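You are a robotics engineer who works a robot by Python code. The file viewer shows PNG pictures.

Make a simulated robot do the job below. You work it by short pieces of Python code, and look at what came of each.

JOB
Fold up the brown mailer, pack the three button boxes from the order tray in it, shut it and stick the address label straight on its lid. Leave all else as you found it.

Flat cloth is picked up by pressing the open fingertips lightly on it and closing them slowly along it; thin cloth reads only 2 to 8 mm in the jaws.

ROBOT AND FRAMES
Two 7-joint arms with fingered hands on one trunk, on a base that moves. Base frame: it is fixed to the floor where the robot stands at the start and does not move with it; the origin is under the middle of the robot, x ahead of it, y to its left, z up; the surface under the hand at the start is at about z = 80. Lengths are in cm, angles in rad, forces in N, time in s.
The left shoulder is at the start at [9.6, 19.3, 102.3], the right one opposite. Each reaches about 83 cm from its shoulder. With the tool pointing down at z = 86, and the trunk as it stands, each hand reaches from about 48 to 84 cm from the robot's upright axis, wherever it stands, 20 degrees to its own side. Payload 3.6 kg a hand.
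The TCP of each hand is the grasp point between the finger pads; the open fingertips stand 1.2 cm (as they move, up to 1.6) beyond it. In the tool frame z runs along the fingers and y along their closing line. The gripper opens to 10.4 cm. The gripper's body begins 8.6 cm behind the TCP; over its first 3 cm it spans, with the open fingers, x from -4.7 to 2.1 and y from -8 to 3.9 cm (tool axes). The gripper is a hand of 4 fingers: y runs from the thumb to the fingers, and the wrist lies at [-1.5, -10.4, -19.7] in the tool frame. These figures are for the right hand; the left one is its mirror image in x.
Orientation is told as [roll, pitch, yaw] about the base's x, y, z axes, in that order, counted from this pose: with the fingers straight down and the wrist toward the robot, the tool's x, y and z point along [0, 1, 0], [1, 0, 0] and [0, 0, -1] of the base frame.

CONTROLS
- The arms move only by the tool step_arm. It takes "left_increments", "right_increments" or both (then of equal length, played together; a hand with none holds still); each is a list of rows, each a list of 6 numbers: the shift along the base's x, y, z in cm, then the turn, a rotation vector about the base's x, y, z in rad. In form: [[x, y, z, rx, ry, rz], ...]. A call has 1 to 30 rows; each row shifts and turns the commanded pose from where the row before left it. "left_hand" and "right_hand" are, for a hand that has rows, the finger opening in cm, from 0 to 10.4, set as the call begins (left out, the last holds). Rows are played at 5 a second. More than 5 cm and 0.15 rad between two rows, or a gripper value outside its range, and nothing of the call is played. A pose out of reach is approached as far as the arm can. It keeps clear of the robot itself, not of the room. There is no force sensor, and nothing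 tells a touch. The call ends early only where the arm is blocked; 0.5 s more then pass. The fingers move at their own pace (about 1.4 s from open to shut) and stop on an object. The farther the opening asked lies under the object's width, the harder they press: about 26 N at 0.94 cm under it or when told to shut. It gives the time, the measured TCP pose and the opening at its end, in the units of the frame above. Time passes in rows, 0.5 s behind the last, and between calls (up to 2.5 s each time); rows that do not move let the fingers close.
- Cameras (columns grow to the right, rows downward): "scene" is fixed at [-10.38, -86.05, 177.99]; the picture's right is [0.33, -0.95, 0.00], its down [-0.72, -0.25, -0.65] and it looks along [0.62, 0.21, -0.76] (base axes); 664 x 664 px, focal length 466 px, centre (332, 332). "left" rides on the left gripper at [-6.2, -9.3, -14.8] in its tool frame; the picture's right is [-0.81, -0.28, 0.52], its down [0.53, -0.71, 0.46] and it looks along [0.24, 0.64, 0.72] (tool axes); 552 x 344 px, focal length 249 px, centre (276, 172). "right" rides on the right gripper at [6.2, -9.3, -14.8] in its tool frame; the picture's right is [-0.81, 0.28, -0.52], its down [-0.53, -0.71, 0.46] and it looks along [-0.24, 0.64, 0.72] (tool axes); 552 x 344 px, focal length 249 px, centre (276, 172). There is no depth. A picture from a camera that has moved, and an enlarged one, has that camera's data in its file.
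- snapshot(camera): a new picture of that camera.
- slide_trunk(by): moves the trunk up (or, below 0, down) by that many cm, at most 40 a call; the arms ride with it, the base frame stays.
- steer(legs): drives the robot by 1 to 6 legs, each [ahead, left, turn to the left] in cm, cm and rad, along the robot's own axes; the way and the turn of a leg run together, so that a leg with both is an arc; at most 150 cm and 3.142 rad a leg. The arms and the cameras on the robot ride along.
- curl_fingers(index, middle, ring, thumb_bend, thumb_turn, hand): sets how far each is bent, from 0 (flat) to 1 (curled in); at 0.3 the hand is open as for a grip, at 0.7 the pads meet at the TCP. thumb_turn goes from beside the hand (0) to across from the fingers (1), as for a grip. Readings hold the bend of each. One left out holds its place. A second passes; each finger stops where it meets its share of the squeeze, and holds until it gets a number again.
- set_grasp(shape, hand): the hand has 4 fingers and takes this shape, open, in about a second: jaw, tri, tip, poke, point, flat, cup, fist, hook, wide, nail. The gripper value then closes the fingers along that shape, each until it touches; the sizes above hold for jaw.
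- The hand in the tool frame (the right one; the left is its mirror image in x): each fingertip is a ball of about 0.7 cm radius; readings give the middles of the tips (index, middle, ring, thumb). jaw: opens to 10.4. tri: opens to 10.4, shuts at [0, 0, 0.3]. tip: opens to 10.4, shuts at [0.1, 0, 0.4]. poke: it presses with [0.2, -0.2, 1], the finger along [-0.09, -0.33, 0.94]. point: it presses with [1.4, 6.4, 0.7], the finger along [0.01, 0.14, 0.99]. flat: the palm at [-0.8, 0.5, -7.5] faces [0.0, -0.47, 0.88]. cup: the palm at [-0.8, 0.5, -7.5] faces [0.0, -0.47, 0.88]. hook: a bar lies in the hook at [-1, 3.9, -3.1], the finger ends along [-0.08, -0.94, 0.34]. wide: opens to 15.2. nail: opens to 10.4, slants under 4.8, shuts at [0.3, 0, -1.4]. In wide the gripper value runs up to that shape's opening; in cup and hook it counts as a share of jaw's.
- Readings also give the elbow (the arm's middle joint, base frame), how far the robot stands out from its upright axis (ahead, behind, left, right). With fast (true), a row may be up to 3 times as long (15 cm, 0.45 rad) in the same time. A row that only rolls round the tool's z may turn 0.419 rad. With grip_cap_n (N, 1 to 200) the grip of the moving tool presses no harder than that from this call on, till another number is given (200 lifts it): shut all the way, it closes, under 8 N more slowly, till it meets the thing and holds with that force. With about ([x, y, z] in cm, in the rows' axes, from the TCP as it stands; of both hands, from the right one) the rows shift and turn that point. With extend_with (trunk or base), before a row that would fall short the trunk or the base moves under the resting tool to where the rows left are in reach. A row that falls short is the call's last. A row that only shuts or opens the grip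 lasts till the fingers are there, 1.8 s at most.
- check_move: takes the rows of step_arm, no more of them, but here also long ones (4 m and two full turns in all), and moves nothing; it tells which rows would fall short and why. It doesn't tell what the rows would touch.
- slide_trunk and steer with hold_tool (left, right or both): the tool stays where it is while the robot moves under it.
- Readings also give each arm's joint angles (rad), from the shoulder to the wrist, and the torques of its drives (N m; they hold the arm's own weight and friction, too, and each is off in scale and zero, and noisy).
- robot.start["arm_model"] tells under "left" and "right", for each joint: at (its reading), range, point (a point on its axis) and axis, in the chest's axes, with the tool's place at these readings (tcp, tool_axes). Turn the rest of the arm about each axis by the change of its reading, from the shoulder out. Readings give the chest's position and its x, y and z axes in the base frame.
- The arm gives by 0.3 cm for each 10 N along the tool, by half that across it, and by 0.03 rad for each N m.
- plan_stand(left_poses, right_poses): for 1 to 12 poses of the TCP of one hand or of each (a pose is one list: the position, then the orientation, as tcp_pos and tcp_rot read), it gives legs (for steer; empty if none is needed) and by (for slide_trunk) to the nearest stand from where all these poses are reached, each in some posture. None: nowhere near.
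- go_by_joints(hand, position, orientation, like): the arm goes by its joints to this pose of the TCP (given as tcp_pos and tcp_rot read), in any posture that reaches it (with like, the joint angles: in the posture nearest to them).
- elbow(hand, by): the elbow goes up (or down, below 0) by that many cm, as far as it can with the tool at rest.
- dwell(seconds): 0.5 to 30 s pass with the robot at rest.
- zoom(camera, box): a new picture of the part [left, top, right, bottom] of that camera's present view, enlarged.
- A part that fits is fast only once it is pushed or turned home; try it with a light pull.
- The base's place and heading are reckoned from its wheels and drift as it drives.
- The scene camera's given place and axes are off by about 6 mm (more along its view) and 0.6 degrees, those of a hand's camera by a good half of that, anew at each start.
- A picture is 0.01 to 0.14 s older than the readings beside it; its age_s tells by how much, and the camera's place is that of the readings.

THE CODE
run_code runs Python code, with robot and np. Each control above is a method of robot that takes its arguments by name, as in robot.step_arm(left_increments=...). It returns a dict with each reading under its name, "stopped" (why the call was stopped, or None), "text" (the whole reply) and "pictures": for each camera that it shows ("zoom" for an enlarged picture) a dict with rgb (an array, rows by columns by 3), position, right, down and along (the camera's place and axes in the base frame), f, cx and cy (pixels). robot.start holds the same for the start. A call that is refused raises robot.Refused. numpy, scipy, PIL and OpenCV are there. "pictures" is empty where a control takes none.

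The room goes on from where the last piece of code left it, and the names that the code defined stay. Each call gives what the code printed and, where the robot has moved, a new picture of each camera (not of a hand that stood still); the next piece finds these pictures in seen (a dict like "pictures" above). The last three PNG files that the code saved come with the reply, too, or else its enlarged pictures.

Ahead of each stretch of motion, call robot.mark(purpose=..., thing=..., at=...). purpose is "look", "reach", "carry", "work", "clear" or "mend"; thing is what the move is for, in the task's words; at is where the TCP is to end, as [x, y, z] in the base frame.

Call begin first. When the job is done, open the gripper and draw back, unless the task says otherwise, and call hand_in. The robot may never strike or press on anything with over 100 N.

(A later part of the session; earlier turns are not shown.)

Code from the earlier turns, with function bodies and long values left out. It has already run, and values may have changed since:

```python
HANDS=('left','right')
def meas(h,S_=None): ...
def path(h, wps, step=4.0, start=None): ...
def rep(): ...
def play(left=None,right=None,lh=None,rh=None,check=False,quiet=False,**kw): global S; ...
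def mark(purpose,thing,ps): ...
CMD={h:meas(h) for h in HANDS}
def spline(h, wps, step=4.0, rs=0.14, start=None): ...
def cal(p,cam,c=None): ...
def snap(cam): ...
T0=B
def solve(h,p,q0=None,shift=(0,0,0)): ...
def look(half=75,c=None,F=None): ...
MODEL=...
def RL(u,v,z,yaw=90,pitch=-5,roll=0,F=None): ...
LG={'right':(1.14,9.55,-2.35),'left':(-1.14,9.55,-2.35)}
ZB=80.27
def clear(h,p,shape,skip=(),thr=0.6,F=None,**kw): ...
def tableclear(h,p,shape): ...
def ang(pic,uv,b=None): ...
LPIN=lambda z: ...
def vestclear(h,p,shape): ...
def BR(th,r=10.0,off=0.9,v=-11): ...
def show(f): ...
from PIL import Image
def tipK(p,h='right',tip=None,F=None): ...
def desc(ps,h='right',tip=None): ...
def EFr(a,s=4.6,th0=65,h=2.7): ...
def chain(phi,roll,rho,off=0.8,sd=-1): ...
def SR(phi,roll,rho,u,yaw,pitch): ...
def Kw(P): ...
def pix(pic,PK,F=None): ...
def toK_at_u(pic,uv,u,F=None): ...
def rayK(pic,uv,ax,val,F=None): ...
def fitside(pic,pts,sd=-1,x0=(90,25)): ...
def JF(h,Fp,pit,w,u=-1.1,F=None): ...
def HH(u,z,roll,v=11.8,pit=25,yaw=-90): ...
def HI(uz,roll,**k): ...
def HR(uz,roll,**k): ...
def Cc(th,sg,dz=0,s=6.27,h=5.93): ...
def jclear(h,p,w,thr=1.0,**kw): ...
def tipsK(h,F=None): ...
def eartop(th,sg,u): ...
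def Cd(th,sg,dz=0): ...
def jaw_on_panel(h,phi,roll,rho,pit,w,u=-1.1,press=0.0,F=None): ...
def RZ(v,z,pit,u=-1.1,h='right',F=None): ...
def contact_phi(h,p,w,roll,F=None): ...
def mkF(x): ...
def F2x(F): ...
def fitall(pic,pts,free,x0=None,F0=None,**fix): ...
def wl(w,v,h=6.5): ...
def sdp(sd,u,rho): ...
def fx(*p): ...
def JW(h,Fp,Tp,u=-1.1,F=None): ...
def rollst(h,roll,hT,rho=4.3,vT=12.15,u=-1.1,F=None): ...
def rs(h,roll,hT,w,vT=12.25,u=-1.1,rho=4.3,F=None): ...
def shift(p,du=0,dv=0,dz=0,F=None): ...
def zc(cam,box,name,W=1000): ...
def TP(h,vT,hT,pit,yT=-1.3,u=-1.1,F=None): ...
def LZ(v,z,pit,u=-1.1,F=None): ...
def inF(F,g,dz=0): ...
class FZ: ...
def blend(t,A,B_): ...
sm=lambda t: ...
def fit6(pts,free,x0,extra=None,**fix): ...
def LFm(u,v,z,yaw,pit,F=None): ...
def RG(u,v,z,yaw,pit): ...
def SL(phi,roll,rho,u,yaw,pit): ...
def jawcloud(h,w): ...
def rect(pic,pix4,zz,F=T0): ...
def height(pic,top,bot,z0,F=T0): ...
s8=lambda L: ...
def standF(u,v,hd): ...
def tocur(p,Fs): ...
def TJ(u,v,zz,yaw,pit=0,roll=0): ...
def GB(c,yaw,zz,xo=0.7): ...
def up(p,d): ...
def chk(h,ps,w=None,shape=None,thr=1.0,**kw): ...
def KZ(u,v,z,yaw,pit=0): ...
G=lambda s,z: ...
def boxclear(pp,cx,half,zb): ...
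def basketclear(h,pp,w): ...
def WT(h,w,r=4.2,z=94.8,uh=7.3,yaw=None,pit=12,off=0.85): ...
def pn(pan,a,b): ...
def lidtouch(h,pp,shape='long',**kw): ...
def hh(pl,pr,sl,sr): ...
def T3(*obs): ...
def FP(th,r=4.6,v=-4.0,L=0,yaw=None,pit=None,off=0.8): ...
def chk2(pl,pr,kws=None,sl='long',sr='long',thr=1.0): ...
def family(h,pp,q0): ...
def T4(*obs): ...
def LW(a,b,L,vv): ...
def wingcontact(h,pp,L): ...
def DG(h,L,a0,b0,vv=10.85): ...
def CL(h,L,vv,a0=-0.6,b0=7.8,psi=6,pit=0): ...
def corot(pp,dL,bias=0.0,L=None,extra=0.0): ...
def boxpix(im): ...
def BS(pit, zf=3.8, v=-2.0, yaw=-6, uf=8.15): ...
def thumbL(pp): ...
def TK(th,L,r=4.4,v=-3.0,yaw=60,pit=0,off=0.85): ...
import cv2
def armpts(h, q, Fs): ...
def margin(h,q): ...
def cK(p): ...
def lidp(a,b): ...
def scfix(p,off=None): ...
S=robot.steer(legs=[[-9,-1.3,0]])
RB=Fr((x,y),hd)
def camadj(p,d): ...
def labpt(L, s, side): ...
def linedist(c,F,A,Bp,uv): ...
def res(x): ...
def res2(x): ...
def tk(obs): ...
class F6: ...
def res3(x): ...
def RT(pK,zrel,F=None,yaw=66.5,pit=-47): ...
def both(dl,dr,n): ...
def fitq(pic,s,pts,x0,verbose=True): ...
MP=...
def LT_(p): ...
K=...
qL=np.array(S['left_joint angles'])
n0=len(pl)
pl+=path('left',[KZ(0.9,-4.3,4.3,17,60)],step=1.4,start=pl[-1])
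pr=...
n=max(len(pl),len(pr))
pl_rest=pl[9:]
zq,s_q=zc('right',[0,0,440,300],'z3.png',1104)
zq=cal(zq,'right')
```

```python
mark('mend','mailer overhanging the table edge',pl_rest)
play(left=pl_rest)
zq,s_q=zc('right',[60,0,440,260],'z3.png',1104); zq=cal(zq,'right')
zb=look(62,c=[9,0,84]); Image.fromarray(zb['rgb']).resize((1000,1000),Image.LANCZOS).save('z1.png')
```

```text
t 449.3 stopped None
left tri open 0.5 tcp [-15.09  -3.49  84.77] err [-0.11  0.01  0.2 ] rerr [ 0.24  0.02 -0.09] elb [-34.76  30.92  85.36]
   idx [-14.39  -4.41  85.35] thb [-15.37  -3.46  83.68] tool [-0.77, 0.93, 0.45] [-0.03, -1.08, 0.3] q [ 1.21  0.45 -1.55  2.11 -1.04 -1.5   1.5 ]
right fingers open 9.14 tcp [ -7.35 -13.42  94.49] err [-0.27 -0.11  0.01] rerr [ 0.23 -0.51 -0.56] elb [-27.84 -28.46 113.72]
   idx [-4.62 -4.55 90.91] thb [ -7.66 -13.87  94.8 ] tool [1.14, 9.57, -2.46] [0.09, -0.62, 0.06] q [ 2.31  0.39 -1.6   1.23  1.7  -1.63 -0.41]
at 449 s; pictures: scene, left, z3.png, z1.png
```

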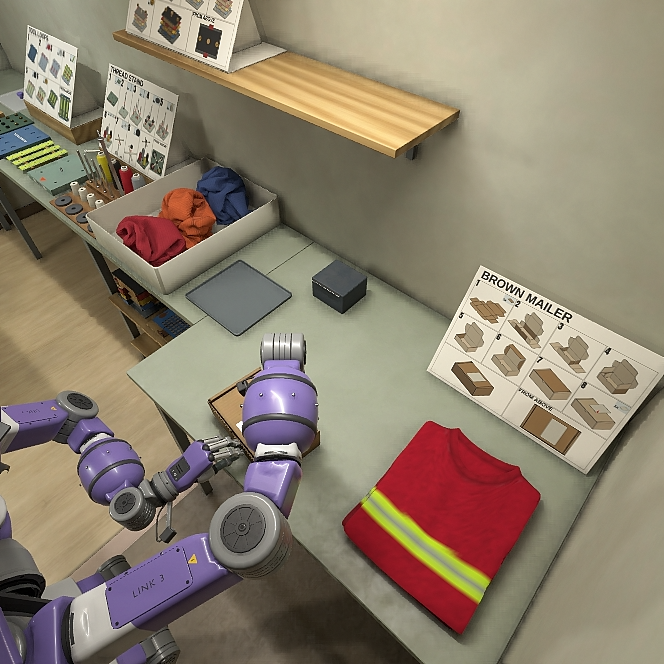

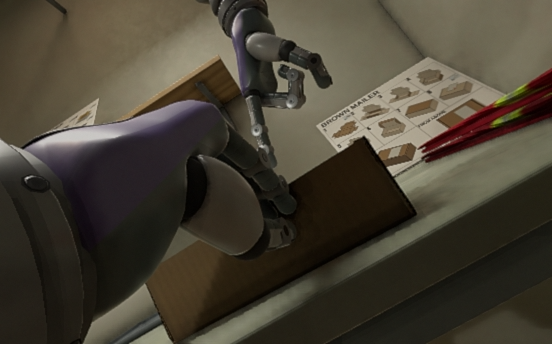

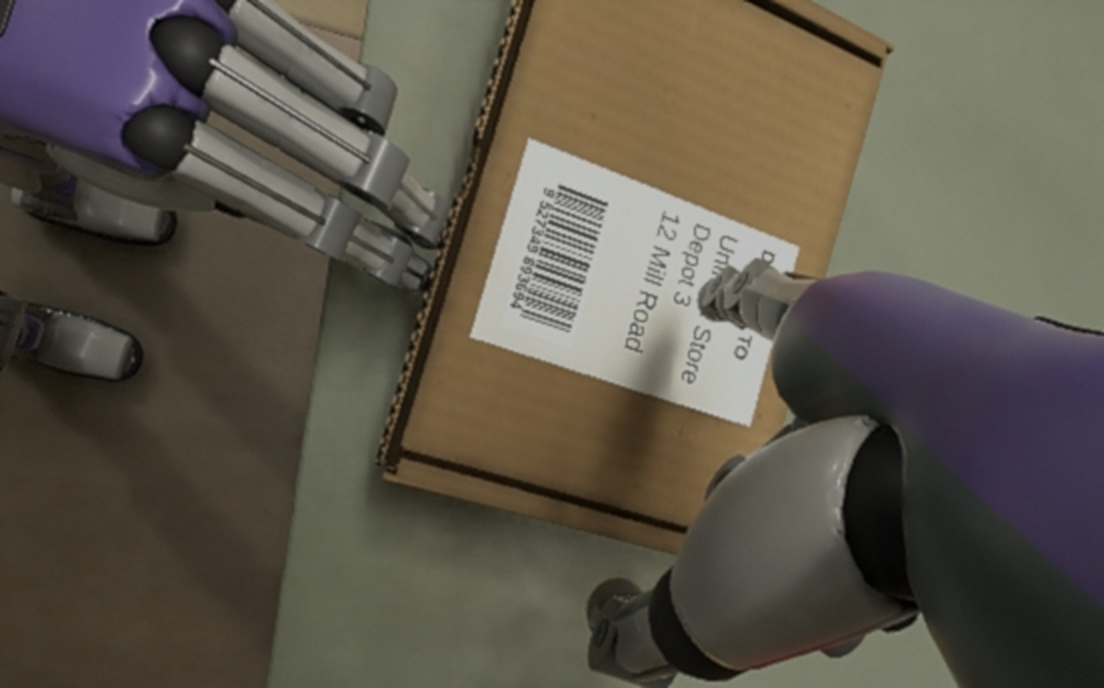

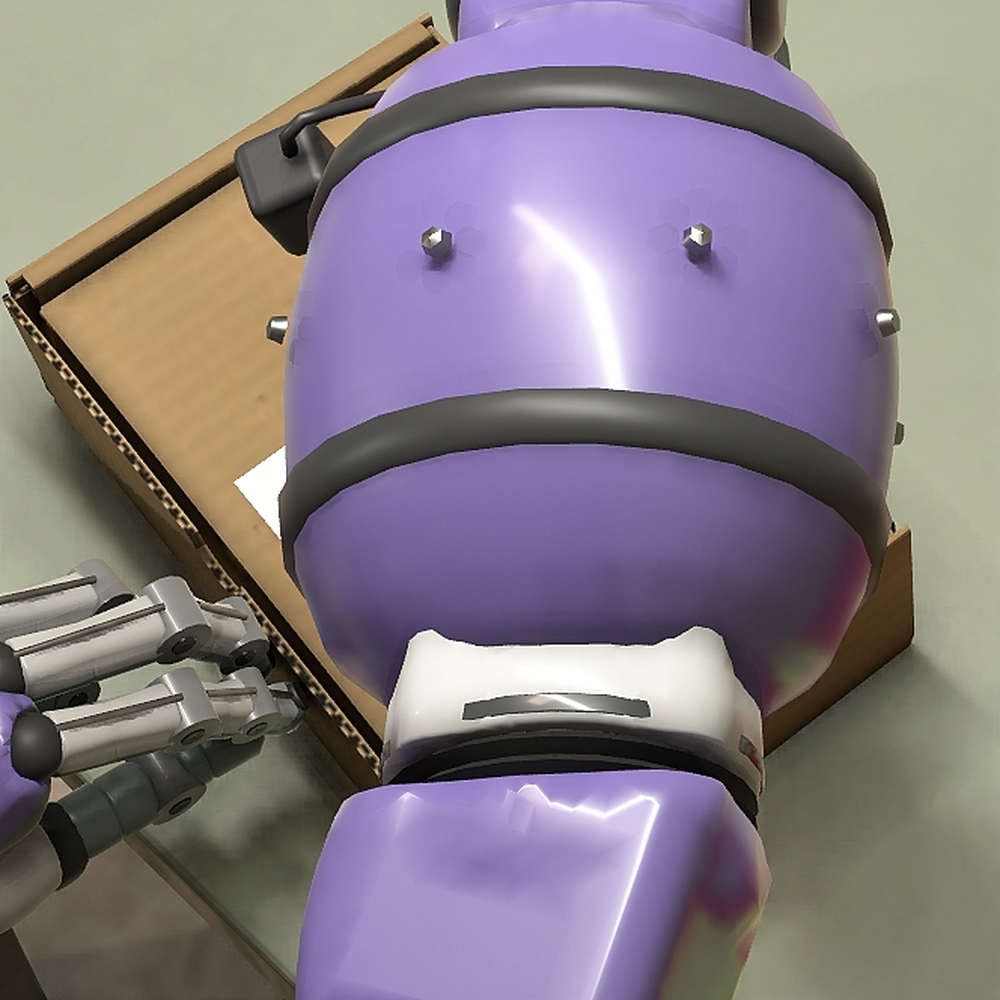

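```python
K=fitq(zq,s_q,[(MP['BL'],(893,48),1),(MP['FR'],(384,478),1),(MP['lBL'],(880,68),.4),(MP['lFR'],(403,448),.4)],[-6,-2,-10])
lz=lambda u: 6.45-(6.93-u)*0.04
print('label',[rayK(zq,np.array(uv)/s_q,2,ZB+lz(u_)+0.03).tolist() for uv,u_ in [((528,138),-5.7),((470,336),-5.7),((749,425),5.7),((799,246),5.7)]])
print('left',tipsK('left'),'right',tipsK('right')[0], np.round(tipK(CMD['right'],'right',LG['right'])-[0,0,ZB],2))
def W_(u,v,dz): return RT((u,v),lz(u)+0.72+dz,pit=-36)
def stroke(v,start):
    ps=spline('right',[W_(4.3,v,1.2)],step=3.0,start=start)
    ps+=[W_(4.7,v,0.3),W_(4.7,v,-0.3),W_(4.7,v,-0.7)]
    ps+=[W_(u,v,-0.7) for u in np.linspace(4.7,-4.7,7)[1:]]
    ps+=[W_(-4.7,v,-0.7),W_(-4.6,v,0.3),W_(-4.0,v,1.5)]
    return ps
pr=stroke(-1.9,CMD['right'])
MODEL['jaw']=jawcloud('left',0.5); q=np.array(S['right_joint angles'])
for p in pr:
    q,e,el=solve('right',p,q); print(np.round(tipK(p,'right',LG['right'])-[0,0,ZB],1),round(e,1),hh(CMD['left'],p,'jaw','lt'),clear('right',p,'lt',thr=0.5,skip=('lid',)))
```

```text
robot-frame pose [-5.51 -1.76 -7.66] [-0.2 -0.1 -0.1 -0.2 -0.5  0.7  0.9 -0. ]
label [[-5.86, 2.04, 86.24], [-5.84, -5.63, 86.24], [5.68, -5.61, 86.7], [5.65, 2.05, 86.7]]
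left [[-8.45, -3.81, 5.08], [-8.37, -2.14, 5.13], [-14.17, -0.21, 6.63], [-9.54, -3.0, 3.41]] right [1.26, -2.64, 10.64] [ 1.37 -2.58 10.5 ]
[ 2.8 -2.2  9.4] 0.0 9.8 {}
[ 4.3 -1.9  8.3] 0.0 11.2 {}
[ 4.7 -1.9  7.4] 0.0 11.5 {}
[ 4.7 -1.9  6.8] 0.0 11.4 {}
[ 4.7 -1.9  6.4] 0.0 11.4 {}
[ 3.1 -1.9  6.3] 0.0 9.8 {}
[ 1.6 -1.9  6.3] 0.0 8.3 {}
[-0.  -1.9  6.2] 0.0 6.7 {}
[-1.6 -1.9  6.1] 0.0 5.2 {}
[-3.1 -1.9  6.1] 0.0 3.7 {}
[-4.7 -1.9  6. ] 0.0 2.1 {}
[-4.7 -1.9  6. ] 0.0 2.1 {}
[-4.6 -1.9  7. ] 0.0 2.3 {}
[-4.  -1.9  8.2] 0.0 2.9 {}
at 449 s; pictures: none, as the robot has not moved
```

```python
mark('work','address label',pr)
play(right=pr[:12])
print('left',tipsK('left'),'right',tipsK('right')[0],S['right_fingertips'][0],S['right_joint torques'])
pr_rest=pr[12:]
zq,s_q=zc('right',[200,0,460,200],'z3.png',1104); zq=cal(zq,'right')
```

```text
t 452.2 stopped None
left tri open 0.5 tcp [-15.13  -3.48  84.82] err [-0.15  0.03  0.25] rerr [ 0.24  0.02 -0.09] elb [-34.33  31.02  85.43]
   idx [-14.43  -4.39  85.4 ] thb [-15.41  -3.45  83.73] tool [-0.77, 0.93, 0.45] [-0.03, -1.08, 0.3] q [ 1.22  0.45 -1.55  2.12 -1.04 -1.5   1.49]
right fingers open 9.49 tcp [-12.98 -11.85  90.25] err [ 0.03 -0.03  0.26] rerr [ 1.15 -0.98 -0.87] elb [-28.99 -32.31 112.11]
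   idx [-10.38  -2.48  87.  ] thb [-13.29 -12.31  90.55] tool [1.53, 9.75, -2.78] [0.09, -0.62, 0.06] q [ 2.27  0.52 -1.64  1.59  1.68 -1.52 -0.17]
left [[-8.49, -3.8, 5.13], [-8.41, -2.13, 5.18], [-14.21, -0.2, 6.68], [-9.58, -2.99, 3.46]] right [-4.73, -1.36, 6.73] [1.53, 9.75, -2.78] [15.11, -2.18, 4.04, -0.16, 0.49, -0.26, -0.05]
at 452 s; pictures: scene, right, z3.png
```

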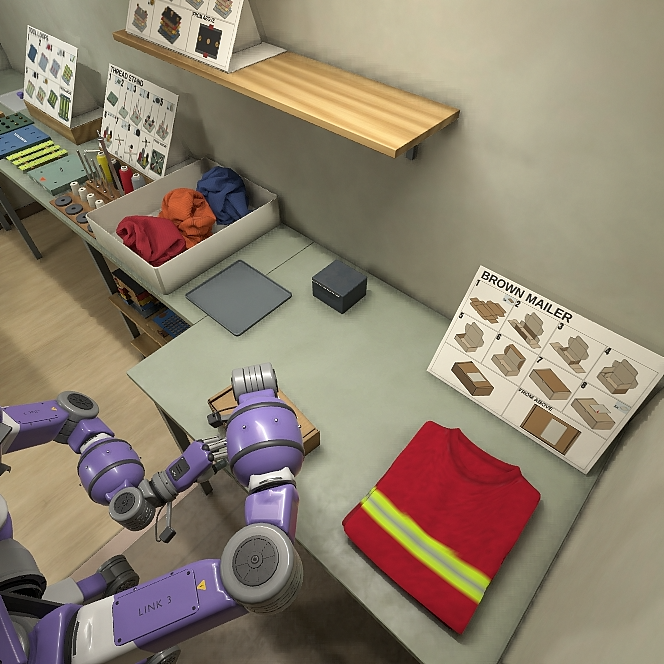

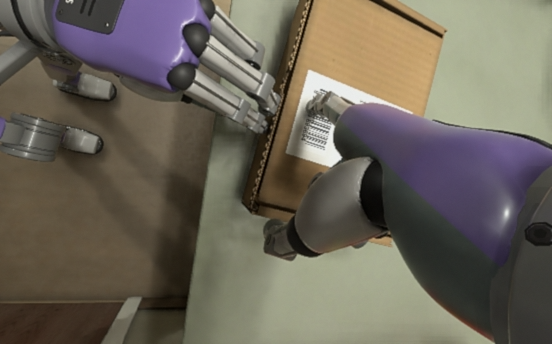

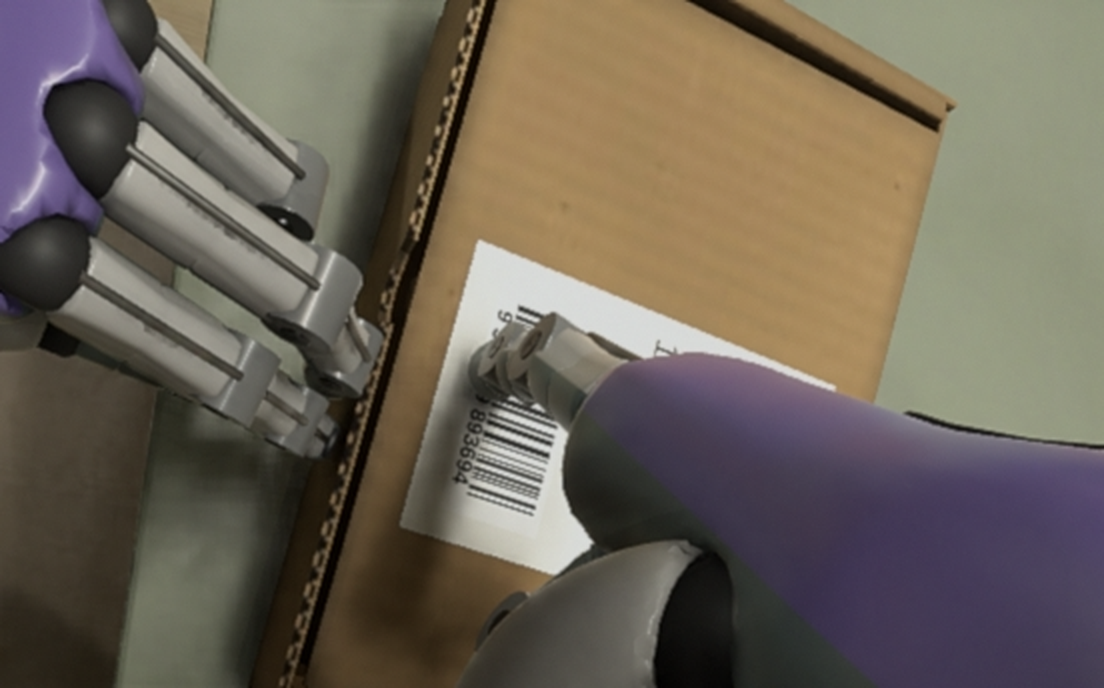

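```python
def stroke2(v,start,dz=-0.8):
    v0=tipK(start,'right',LG['right'])[1]
    ps=[W_(-4.6,v0,0.4)]
    ps+=spline('right',[W_(-3.2,(3*v0+v)/4,1.6),W_(3.8,v,1.5),W_(4.7,v,0.3)],step=3.0,start=ps[-1])
    ps+=[W_(4.7,v,-0.3),W_(4.7,v,dz)]
    ps+=[W_(u,v,dz) for u in np.linspace(4.7,-4.8,7)[1:]]
    ps+=[ps[-1]]
    return ps
pa=stroke2(0.4,CMD['right']); pb=stroke2(-5.0,pa[-1])
q=np.array(S['right_joint angles']); worst=0; hm=9
for p in pa+pb:
    q,e,el=solve('right',p,q); worst=max(worst,e); hm=min(hm,hh(CMD['left'],p,'jaw','lt'))
print(len(pa),len(pb),worst,hm)
if worst<0.3 and hm>1.0:
    mark('work','address label',pb)
    play(right=pa+pb)
    print('left',tipsK('left'),'right',tipsK('right')[0],S['right_fingertips'][0],S['right_joint torques'])
    zq,s_q=zc('right',[200,0,460,200],'z3.png',1104); zq=cal(zq,'right')
```

```text
14 14 0.0498627782327391 1.9
t 458.3 stopped None
left tri open 0.5 tcp [-15.05  -3.45  84.7 ] err [-0.07  0.05  0.13] rerr [ 0.24  0.02 -0.09] elb [-34.69  31.01  85.54]
   idx [-14.35  -4.37  85.28] thb [-15.33  -3.43  83.61] tool [-0.77, 0.93, 0.45] [-0.03, -1.08, 0.3] q [ 1.22  0.45 -1.55  2.11 -1.04 -1.5   1.5 ]
right fingers open 9.48 tcp [-13.46 -14.85  90.19] err [0.06 0.04 0.31] rerr [ 1.37 -1.34 -1.05] elb [-30.76 -34.35 112.29]
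   idx [-10.4   -5.52  86.93] thb [-13.77 -15.3   90.49] tool [1.13, 9.89, -2.8] [0.09, -0.62, 0.06] q [ 2.27  0.61 -1.64  1.63  1.67 -1.51 -0.21]
left [[-8.42, -3.77, 5.01], [-8.33, -2.1, 5.06], [-14.13, -0.16, 6.56], [-9.51, -2.96, 3.34]] right [-4.34, -4.38, 6.66] [1.13, 9.89, -2.8] [13.25, -2.41, 3.15, 0.14, 0.61, -0.63, -0.04]
at 458 s; pictures: scene, right, z3.png
```

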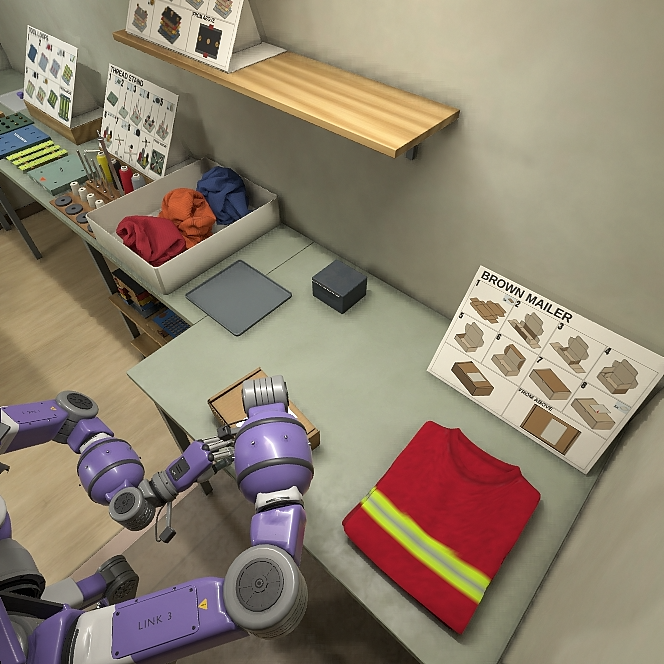

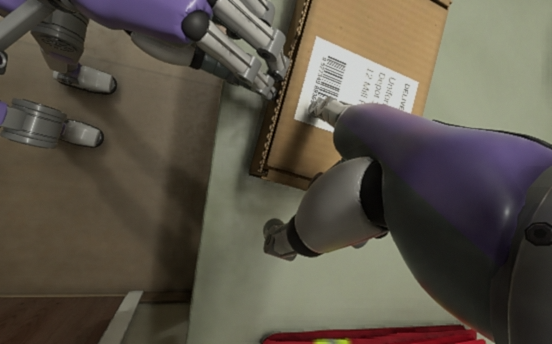

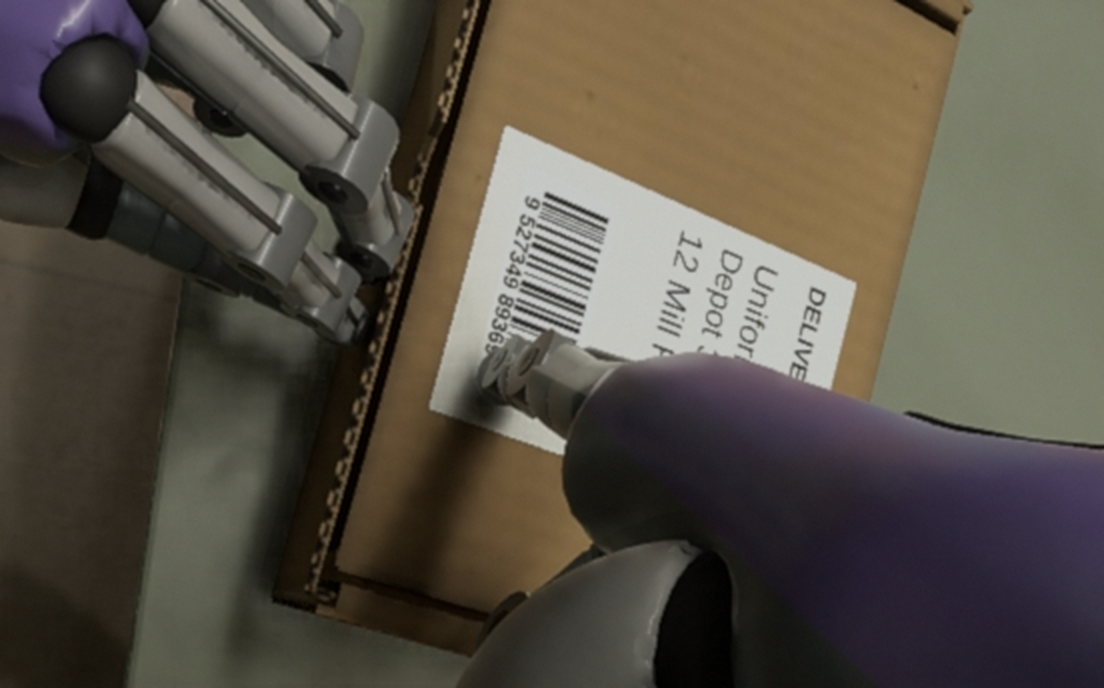

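```python
pl=spline('left',[TJ(-18.5,-2.6,85.6,-10,60),TJ(-21,1.5,91,-10,57),TJ(-20,11,98,-8,48),TJ(-18,19,101,-5,40)],step=3.2)
pr=spline('right',[W_(-4.8,-5.0,1.6),RL(-11,-10,ZB+13,62,-28,F=T0),RL(-13,-19,ZB+19,50,-15,F=T0),RL(-14,-24,ZB+22,40,-5,F=T0)],step=2.6)
print(len(pl),len(pr))
MODEL['jaw']=jawcloud('left',10.4)
ql=np.array(S['left_joint angles']); qr=np.array(S['right_joint angles'])
for i in range(max(len(pl),len(pr))):
    a,b=pl[min(i,len(pl)-1)],pr[min(i,len(pr)-1)]
    ql,el,eL=solve('left',a,ql); qr,er,eR=solve('right',b,qr)
    MODEL['jaw']=jawcloud('left',0.5 if i<4 else 10.4)
    print(i,np.round(T0.l(a[0]),0),round(el,1),np.round(eL,0),tableclear('left',a,'jaw'),clear('left',a,'jaw',thr=1),'|',np.round(T0.l(b[0]),0),round(er,1),np.round(eR,0),hh(a,b,'jaw','lt'))
r=play(left=pl,right=pr,check=True)
```

```text
10 9
0 [-18.  -3.  85.] 0.0 [-36.  31.  85.] 3.5 {} | [-14. -15.  92.] 0.0 [-31. -34. 113.] 5.8
1 [-19.  -1.  87.] 0.0 [-36.  32.  85.] 5.5 {} | [-14. -16.  94.] 0.0 [-32. -36. 114.] 8.4
2 [-21.   1.  90.] 0.0 [-36.  34.  86.] 8.4 {} | [-14. -19.  96.] 0.0 [-34. -38. 114.] 11.6
3 [-21.   3.  92.] 1.7 [-35.  33.  87.] 10.8 {} | [-15. -21.  97.] 0.0 [-37. -40. 114.] 15.0
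4 [-21.   5.  94.] 4.1 [-32.  33.  89.] 10.3 {} | [-16. -23.  98.] 0.0 [-39. -42. 114.] 17.3
5 [-21.   8.  96.] 6.3 [-30.  33.  91.] 11.9 {} | [-17. -25.  99.] 0.0 [-42. -44. 113.] 21.8
6 [-20.  10.  98.] 8.3 [-30.  34.  91.] 13.3 {} | [-18. -27.  99.] 0.0 [-44. -45. 113.] 26.6
7 [-20.  13.  99.] 9.9 [-32.  29.  87.] 14.6 {} | [-19. -29. 100.] 0.0 [-48. -47. 112.] 31.8
8 [-19.  16. 100.] 9.7 [-34.   9.  88.] 15.7 {} | [-21. -31. 101.] 0.0 [-52. -48. 111.] 37.4
9 [-18.  19. 101.] 8.4 [-33.   9.  89.] 16.6 {} | [-21. -31. 101.] 0.0 [-52. -48. 111.] 40.4
10 rows: left hand would fall short: row 4, 5, 6, 7, 8, 9, 10 (row 4: joint 4 at its end (1 is at the shoulder); short by 1.6 cm and 0.017 rad; the last pose is in reach with the trunk moved by 20.0 cm; with extend_with the robot looks for a place from which the rows are in reach)
left fingertips at the last pose, as now bent (base frame): [[32.7, -30.3, 101.4], [33.5, -28.8, 101.4], [29.8, -25.0, 104.9], [31.7, -28.9, 100.2]]
right fingertips at the last pose, as now bent (base frame): [[19.1, -70.1, 102.8], [9.8, -75.0, 106.5], [10.1, -76.6, 107.2], [9.2, -74.1, 100.8]]
at 458 s; pictures: scene
```

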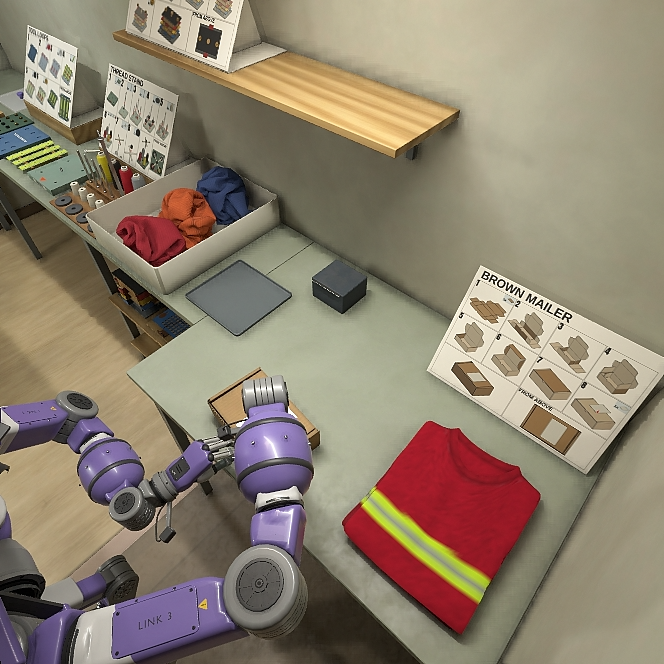

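```python
pl=spline('left',[TJ(-18.0,-3.0,85.5,-10,60),TJ(-19.5,-2.5,90.0,-8,64)],step=2.0)
pr=spline('right',[W_(-4.8,-5.0,1.6),RL(-10.5,-10,ZB+13,62,-28,F=T0),RL(-11,-20,ZB+18,55,-15,F=T0)],step=3.0)
print(len(pl),len(pr))
r=play(left=pl,right=pr,check=True)
if 'every row is in reach' in r['text']:
    mark('clear','mailer with its label',pr)
    play(left=pl,right=pr)
    zb=look(62,c=[0,0,84]); Image.fromarray(zb['rgb']).resize((1328,1328),Image.LANCZOS).save('z1.png')
    zr,s_=zc('left',[200,130,480,305],'z2.png',1104); zr=cal(zr,'left')
    zq,s_q=zc('right',[180,0,460,175],'z3.png',1104); zq=cal(zq,'right')
```

```text
4 7
7 rows: every row is in reach
left fingertips at the last pose, as now bent (base frame): [[22.5, -49.4, 90.8], [23.4, -47.9, 90.8], [19.1, -43.4, 91.9], [22.2, -48.2, 89.1]]
right fingertips at the last pose, as now bent (base frame): [[23.5, -67.5, 98.7], [16.4, -74.2, 104.2], [17.2, -75.6, 104.9], [14.7, -74.1, 98.6]]
t 460.3 stopped None
left tri open 0.5 tcp [-19.63  -2.61  90.2 ] err [-0.13 -0.11  0.2 ] rerr [ 0.13  0.04 -0.32] elb [-35.18  29.93  84.81]
   idx [-18.94  -3.49  90.84] thb [-19.84  -2.61  89.1 ] tool [-0.77, 0.93, 0.45] [-0.03, -1.08, 0.3] q [ 1.19  0.42 -1.59  2.29 -1.17 -1.65  1.31]
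right fingers open 9.37 tcp [-15.9  -28.7   98.47] err [-0.19  0.   -0.  ] rerr [ 0.47 -0.4  -0.31] elb [-43.04 -45.19 112.47]
   idx [-11.08 -19.72  98.59] thb [-16.32 -29.15  98.57] tool [1.26, 9.77, -2.63] [0.09, -0.62, 0.06] q [ 2.32  1.13 -1.45  1.71  1.85 -1.48 -0.42]
at 460 s; pictures: scene, right, left, z1.png, z2.png, z3.png
```

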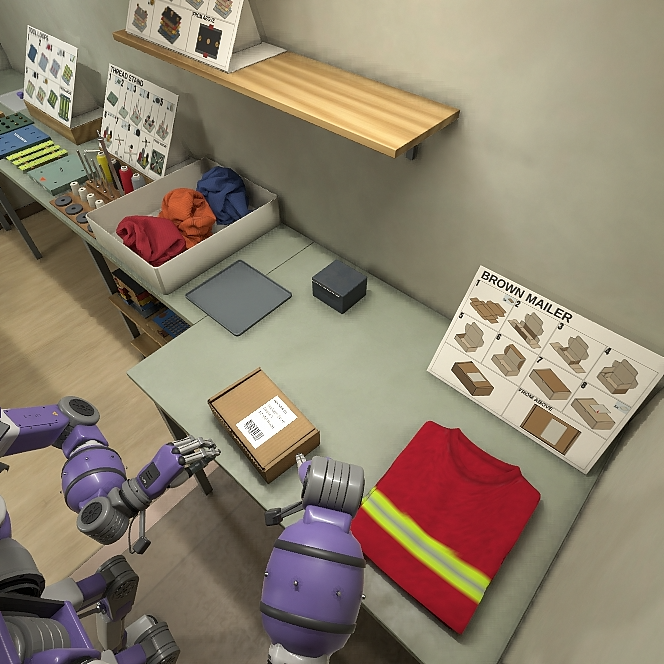

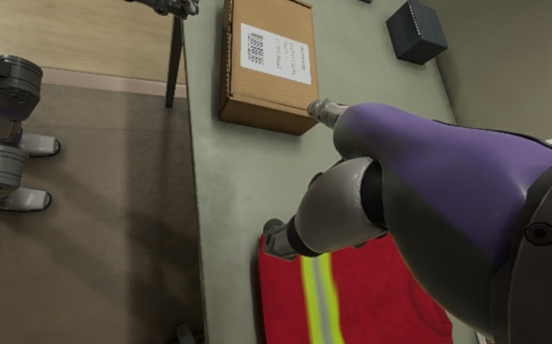

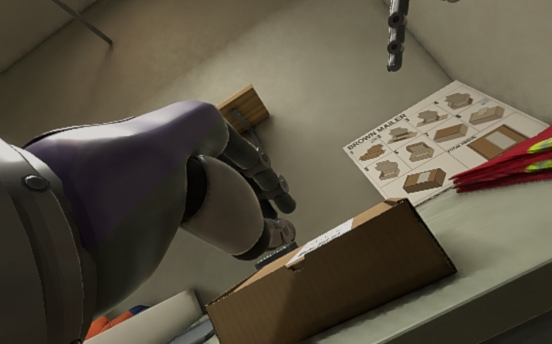

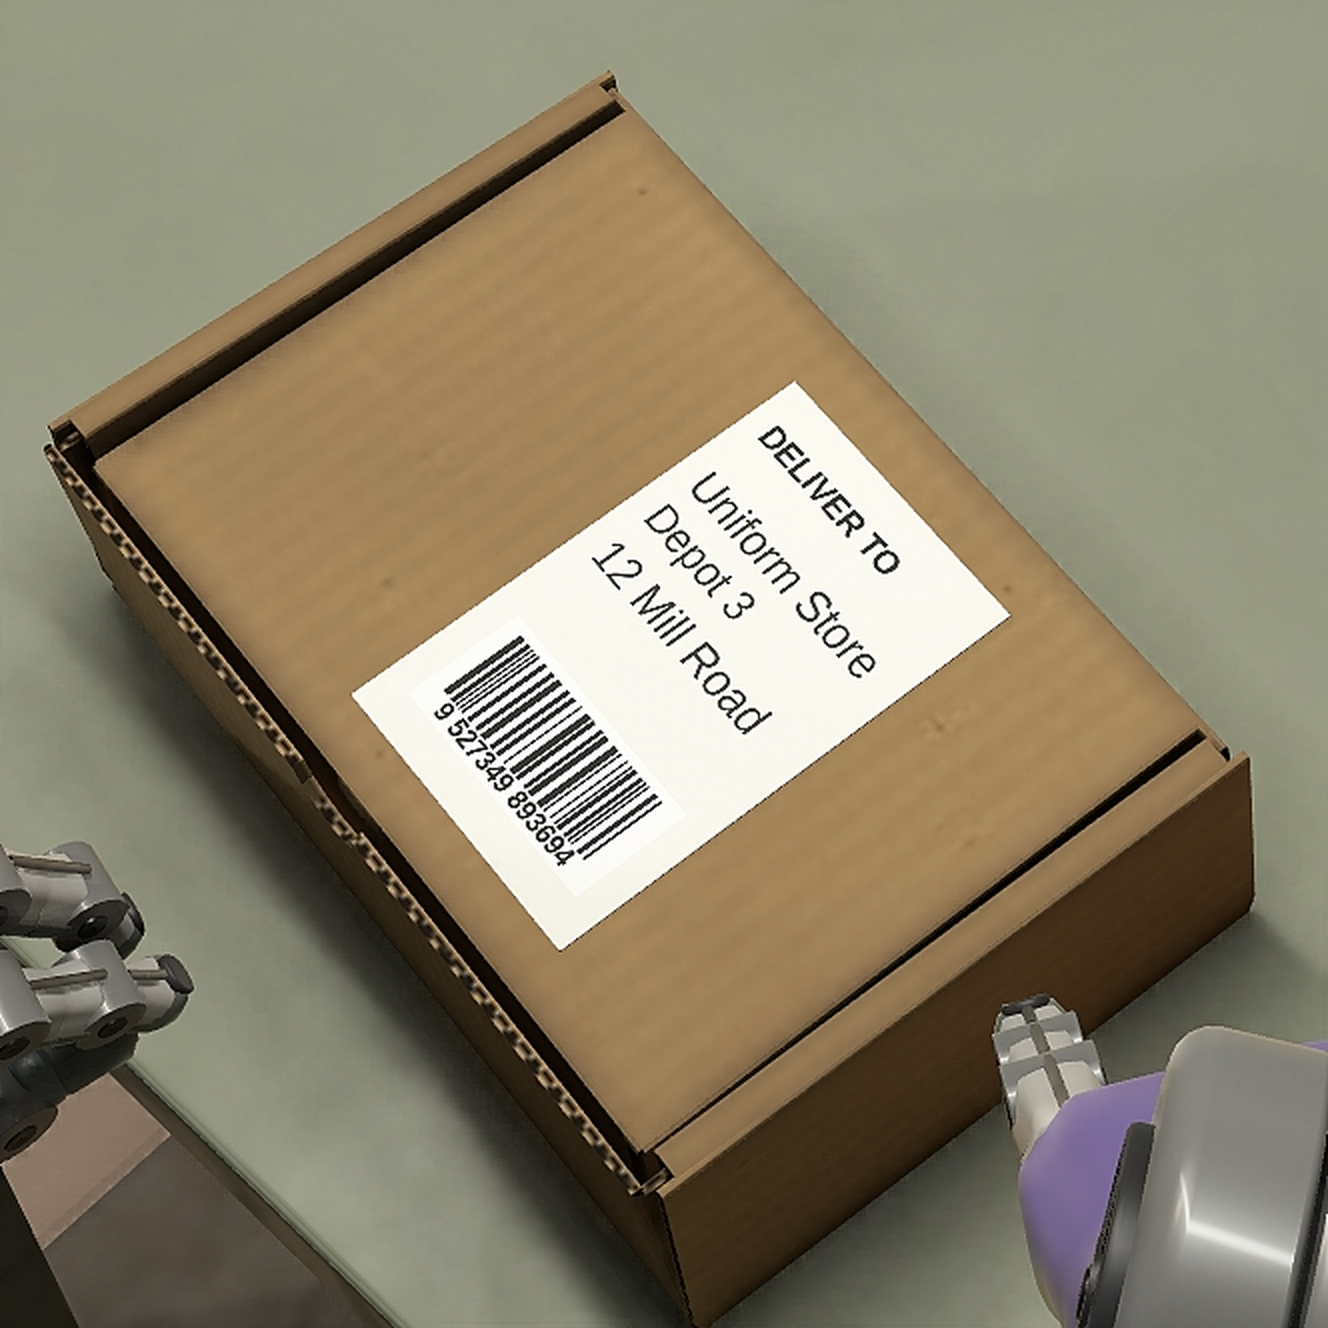

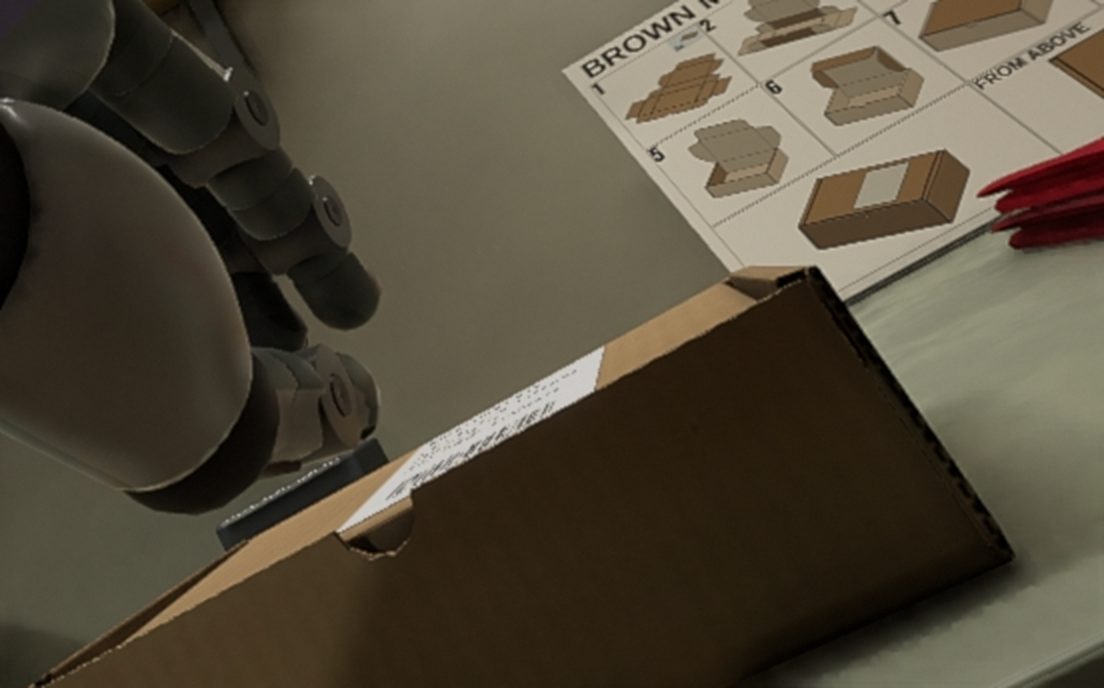

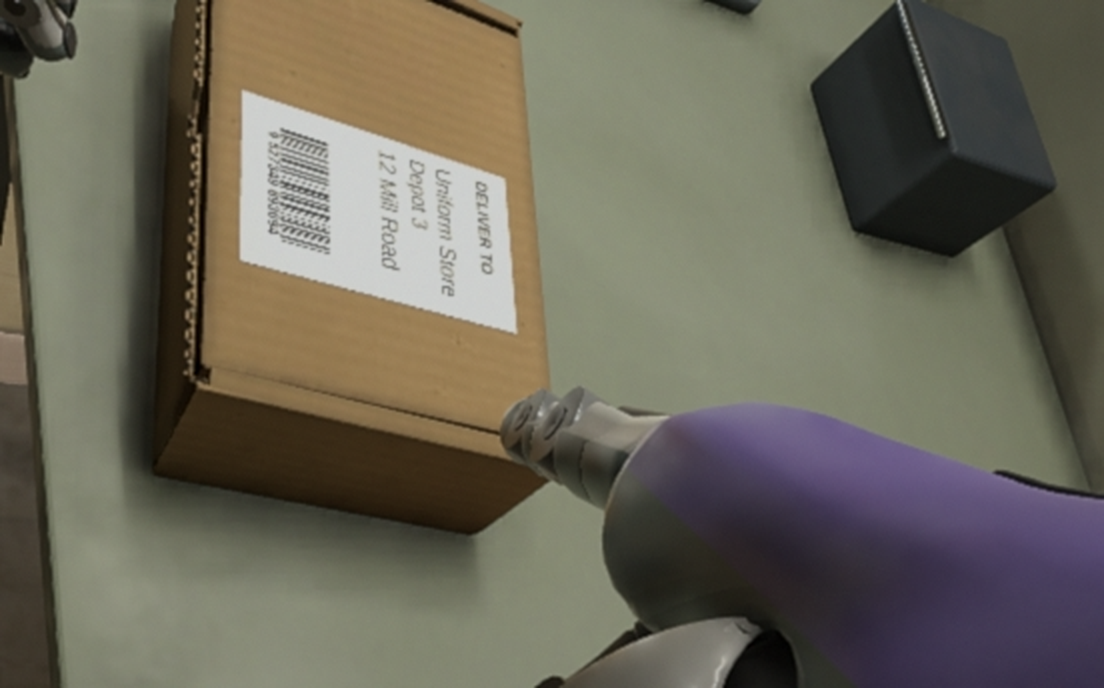

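```python
H=cv2.getPerspectiveTransform(np.float32([(95,465),(624,109),(1200,729),(641,1150)]),np.float32([(-6.85,10.2),(6.95,10.2),(6.95,-10.2),(-6.85,-10.2)]))
Lq=cv2.perspectiveTransform(np.float32([[(351,694),(795,381),(1010,616),(562,950)]]),H)[0]; print(np.round(Lq,2))
e=(Lq[1]-Lq[0]+Lq[2]-Lq[3]); f_=(Lq[0]-Lq[3]+Lq[1]-Lq[2]); print('yaw',np.degrees(np.arctan2(e[1],e[0])),np.degrees(np.arctan2(f_[1],f_[0]))-90,'centre',Lq.mean(0))
pl=path('left',[TJ(-20.0,-3.0,92.5,-6,69)],step=0.7)
pr=path('right',[RL(-12,-24,ZB+22,48,-8,F=T0)],step=1.5)
r=play(left=pl,right=pr,check=True)
if 'every row is in reach' in r['text']:
    mark('clear','mailer with its label',pr)
    play(left=pl,right=pr,lh=10.4,rh=10.4,grip_cap_n=200)
    robot.mark(purpose='clear',thing='mailer with its label',at=[float(x) for x in CMD['right'][0]+RB.R@np.array([-12,0,0])])
    S=robot.steer(legs=[[-12,0,0]]); print(S['stopped'])
    for h in HANDS: CMD[h]=meas(h)
    rep()
    sc=snap('scene'); Image.fromarray(np.hstack([robot.start['pictures']['scene']['rgb'],sc['rgb']])).save('s0.png')
    zb=look(68,c=[0,0,84])
```

```text
[[-5.69  1.91]
 [ 5.64  1.93]
 [ 5.64 -5.61]
 [-5.63 -5.71]]
yaw 0.3008092 0.21838379 centre [-0.01 -1.87]
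4 rows: every row is in reach
left fingertips at the last pose, as now bent (base frame): [[21.9, -49.6, 93.3], [22.7, -48.2, 93.3], [18.2, -43.8, 93.9], [21.6, -48.5, 91.6]]
right fingertips at the last pose, as now bent (base frame): [[20.9, -70.9, 102.7], [12.6, -76.9, 107.1], [13.1, -78.4, 107.7], [11.6, -76.3, 101.3]]
t 461.8 stopped None
left tri open 9.71 tcp [-20.03  -2.99  92.59] err [-0.03  0.01  0.09] rerr [ 0.16  0.11 -0.26] elb [-34.9   28.45  84.76]
   idx [-17.71  -4.24  97.85] thb [-21.95  -2.8   86.99] tool [-0.97, 5.79, 0.38] [-0.03, -5.92, 0.22] q [ 1.19  0.36 -1.59  2.28 -1.26 -1.68  1.25]
right point open 0.0 tcp [-17.91 -32.14 101.33] err [-0.21 -0.1   0.06] rerr [-0.08 -0.23 -0.17] elb [-47.75 -46.83 111.98]
   idx [-14.85 -26.7  100.49] thb [-17.05 -28.49 103.56] tool [1.38, 6.14, -0.01] [1.8, 2.94, -2.67] q [ 2.34  1.28 -1.38  1.75  1.9  -1.46 -0.4 ]
None
t 463.4 stopped None
left tri open 9.74 tcp [-31.78  -1.85  92.72] err [0. 0. 0.] rerr [0. 0. 0.] elb [-46.68  29.3   84.68]
   idx [-29.39  -3.01  98.05] thb [-33.7   -1.66  87.12] tool [-0.88, 5.88, 0.41] [-0.03, -5.92, 0.22] q [ 1.19  0.36 -1.59  2.28 -1.26 -1.68  1.25]
right point open 0.0 tcp [-29.58 -30.95 101.37] err [0. 0. 0.] rerr [0. 0. 0.] elb [-59.59 -45.42 112.06]
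   idx [-26.51 -25.52 100.53] thb [-28.72 -27.31 103.6 ] tool [1.38, 6.14, -0.01] [1.8, 2.94, -2.67] q [ 2.34  1.28 -1.38  1.75  1.9  -1.46 -0.4 ]
at 464 s; pictures: scene, right, left, s0.png, z1.png
```

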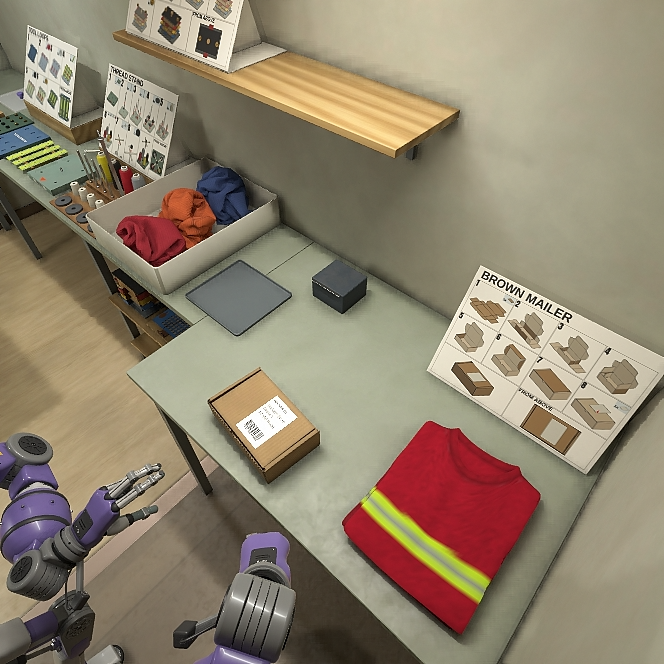

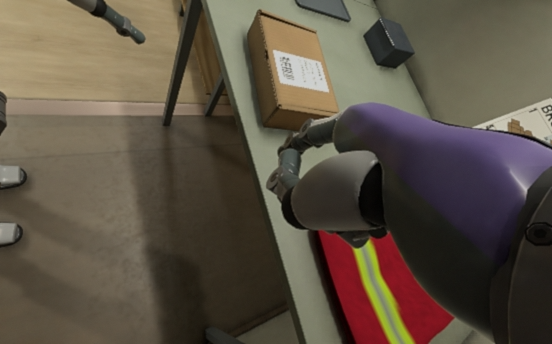

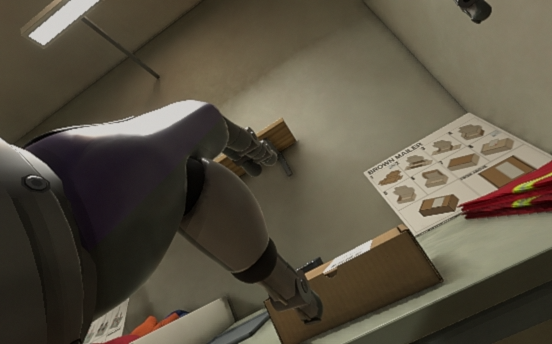

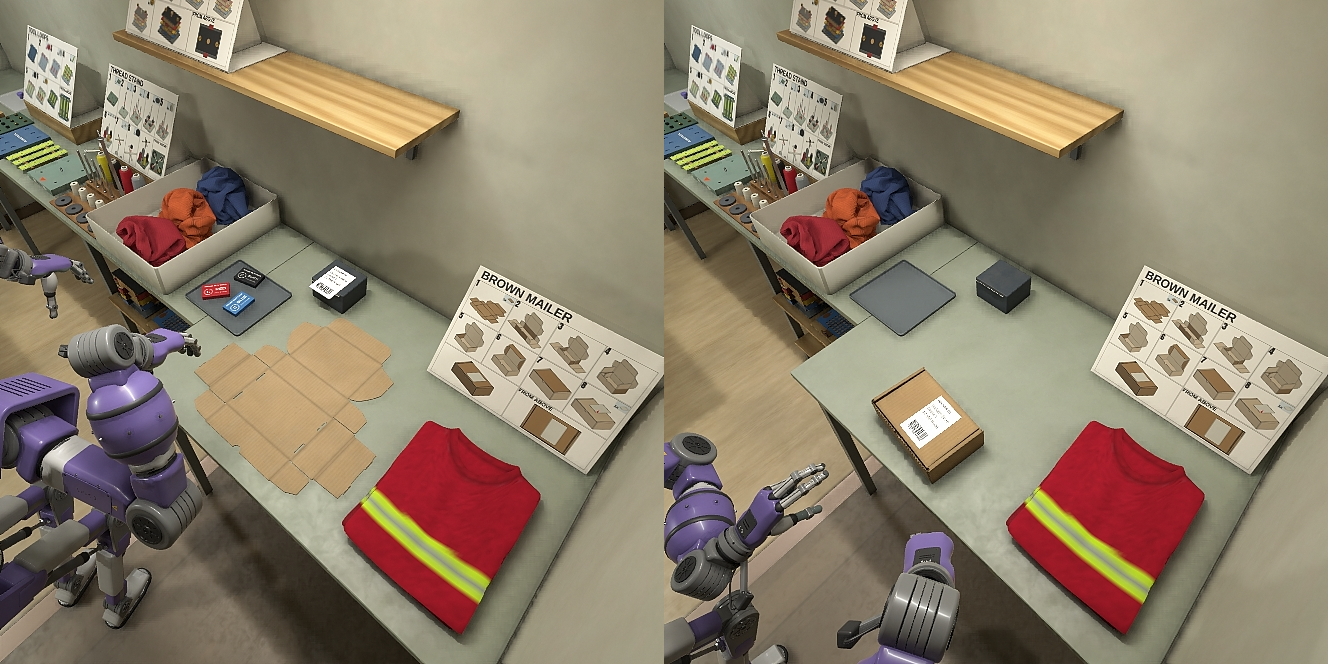

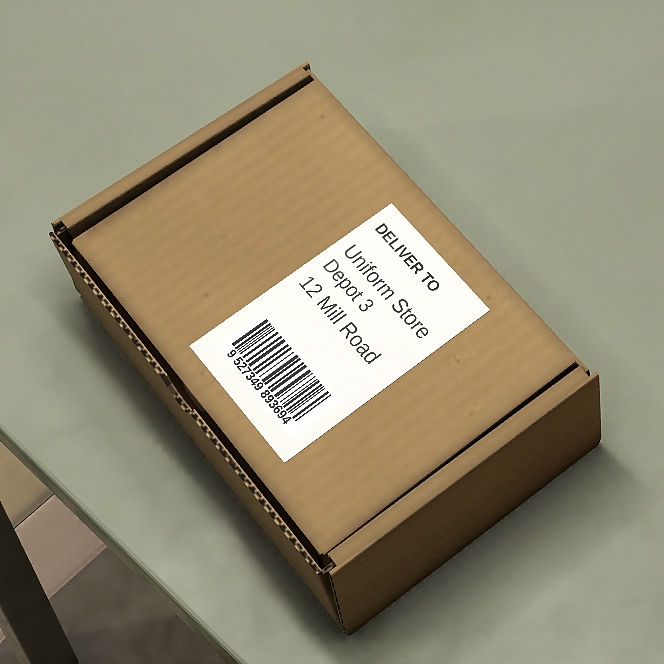

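```python
robot.mark(purpose='clear',thing='mailer with its label',at=[float(x) for x in meas('right')[0]])
S=robot.set_grasp(shape='jaw',hand='right'); rep()
zb2=look(68,c=[0,0,84]); print('change in mailer picture',np.abs(zb2['rgb'].astype(float)-zb['rgb']).mean())
```

```text
t 465.1 stopped None
left tri open 9.74 tcp [-31.79  -1.85  92.69] err [-0.01  0.01 -0.03] rerr [0. 0. 0.] elb [-46.68  29.3   84.68]
   idx [-29.4   -3.01  98.02] thb [-33.71  -1.65  87.09] tool [-0.88, 5.88, 0.41] [-0.03, -5.92, 0.22] q [ 1.19  0.36 -1.59  2.28 -1.26 -1.68  1.25]
right jaw open 9.4 tcp [-29.59 -30.95 101.34] err [-0.01 -0.   -0.03] rerr [-0.08  0.08  0.  ] elb [-59.59 -45.42 112.06]
   idx [-26.1  -26.18 100.2 ] thb [-33.4  -34.94 101.79] tool [0.62, 5.98, 0.31] [0.15, -5.52, 0.32] q [ 2.34  1.28 -1.38  1.75  1.9  -1.46 -0.4 ]
change in mailer picture 0.7883075978613249
at 466 s; pictures: scene, right, z1.png
```

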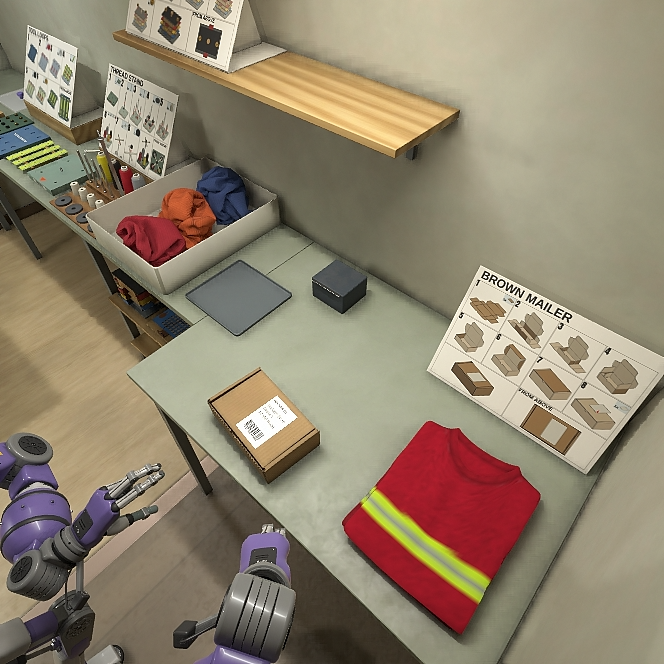

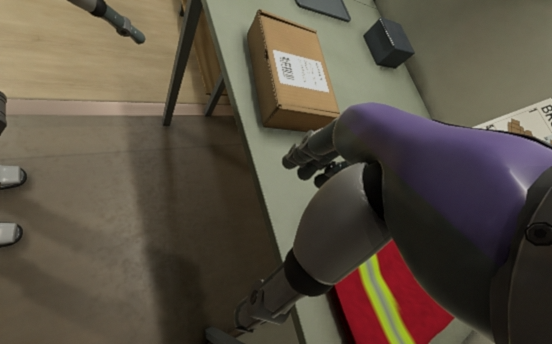

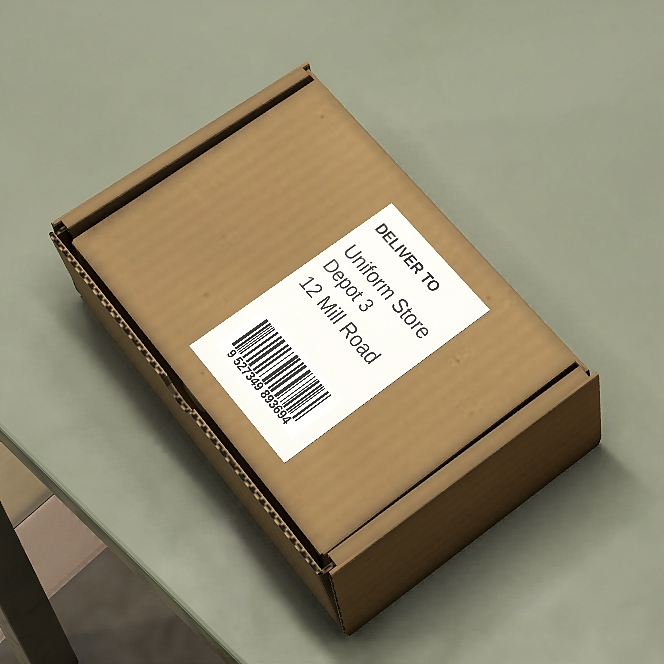

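Request:
hand_in()

```text
Handed in.
```

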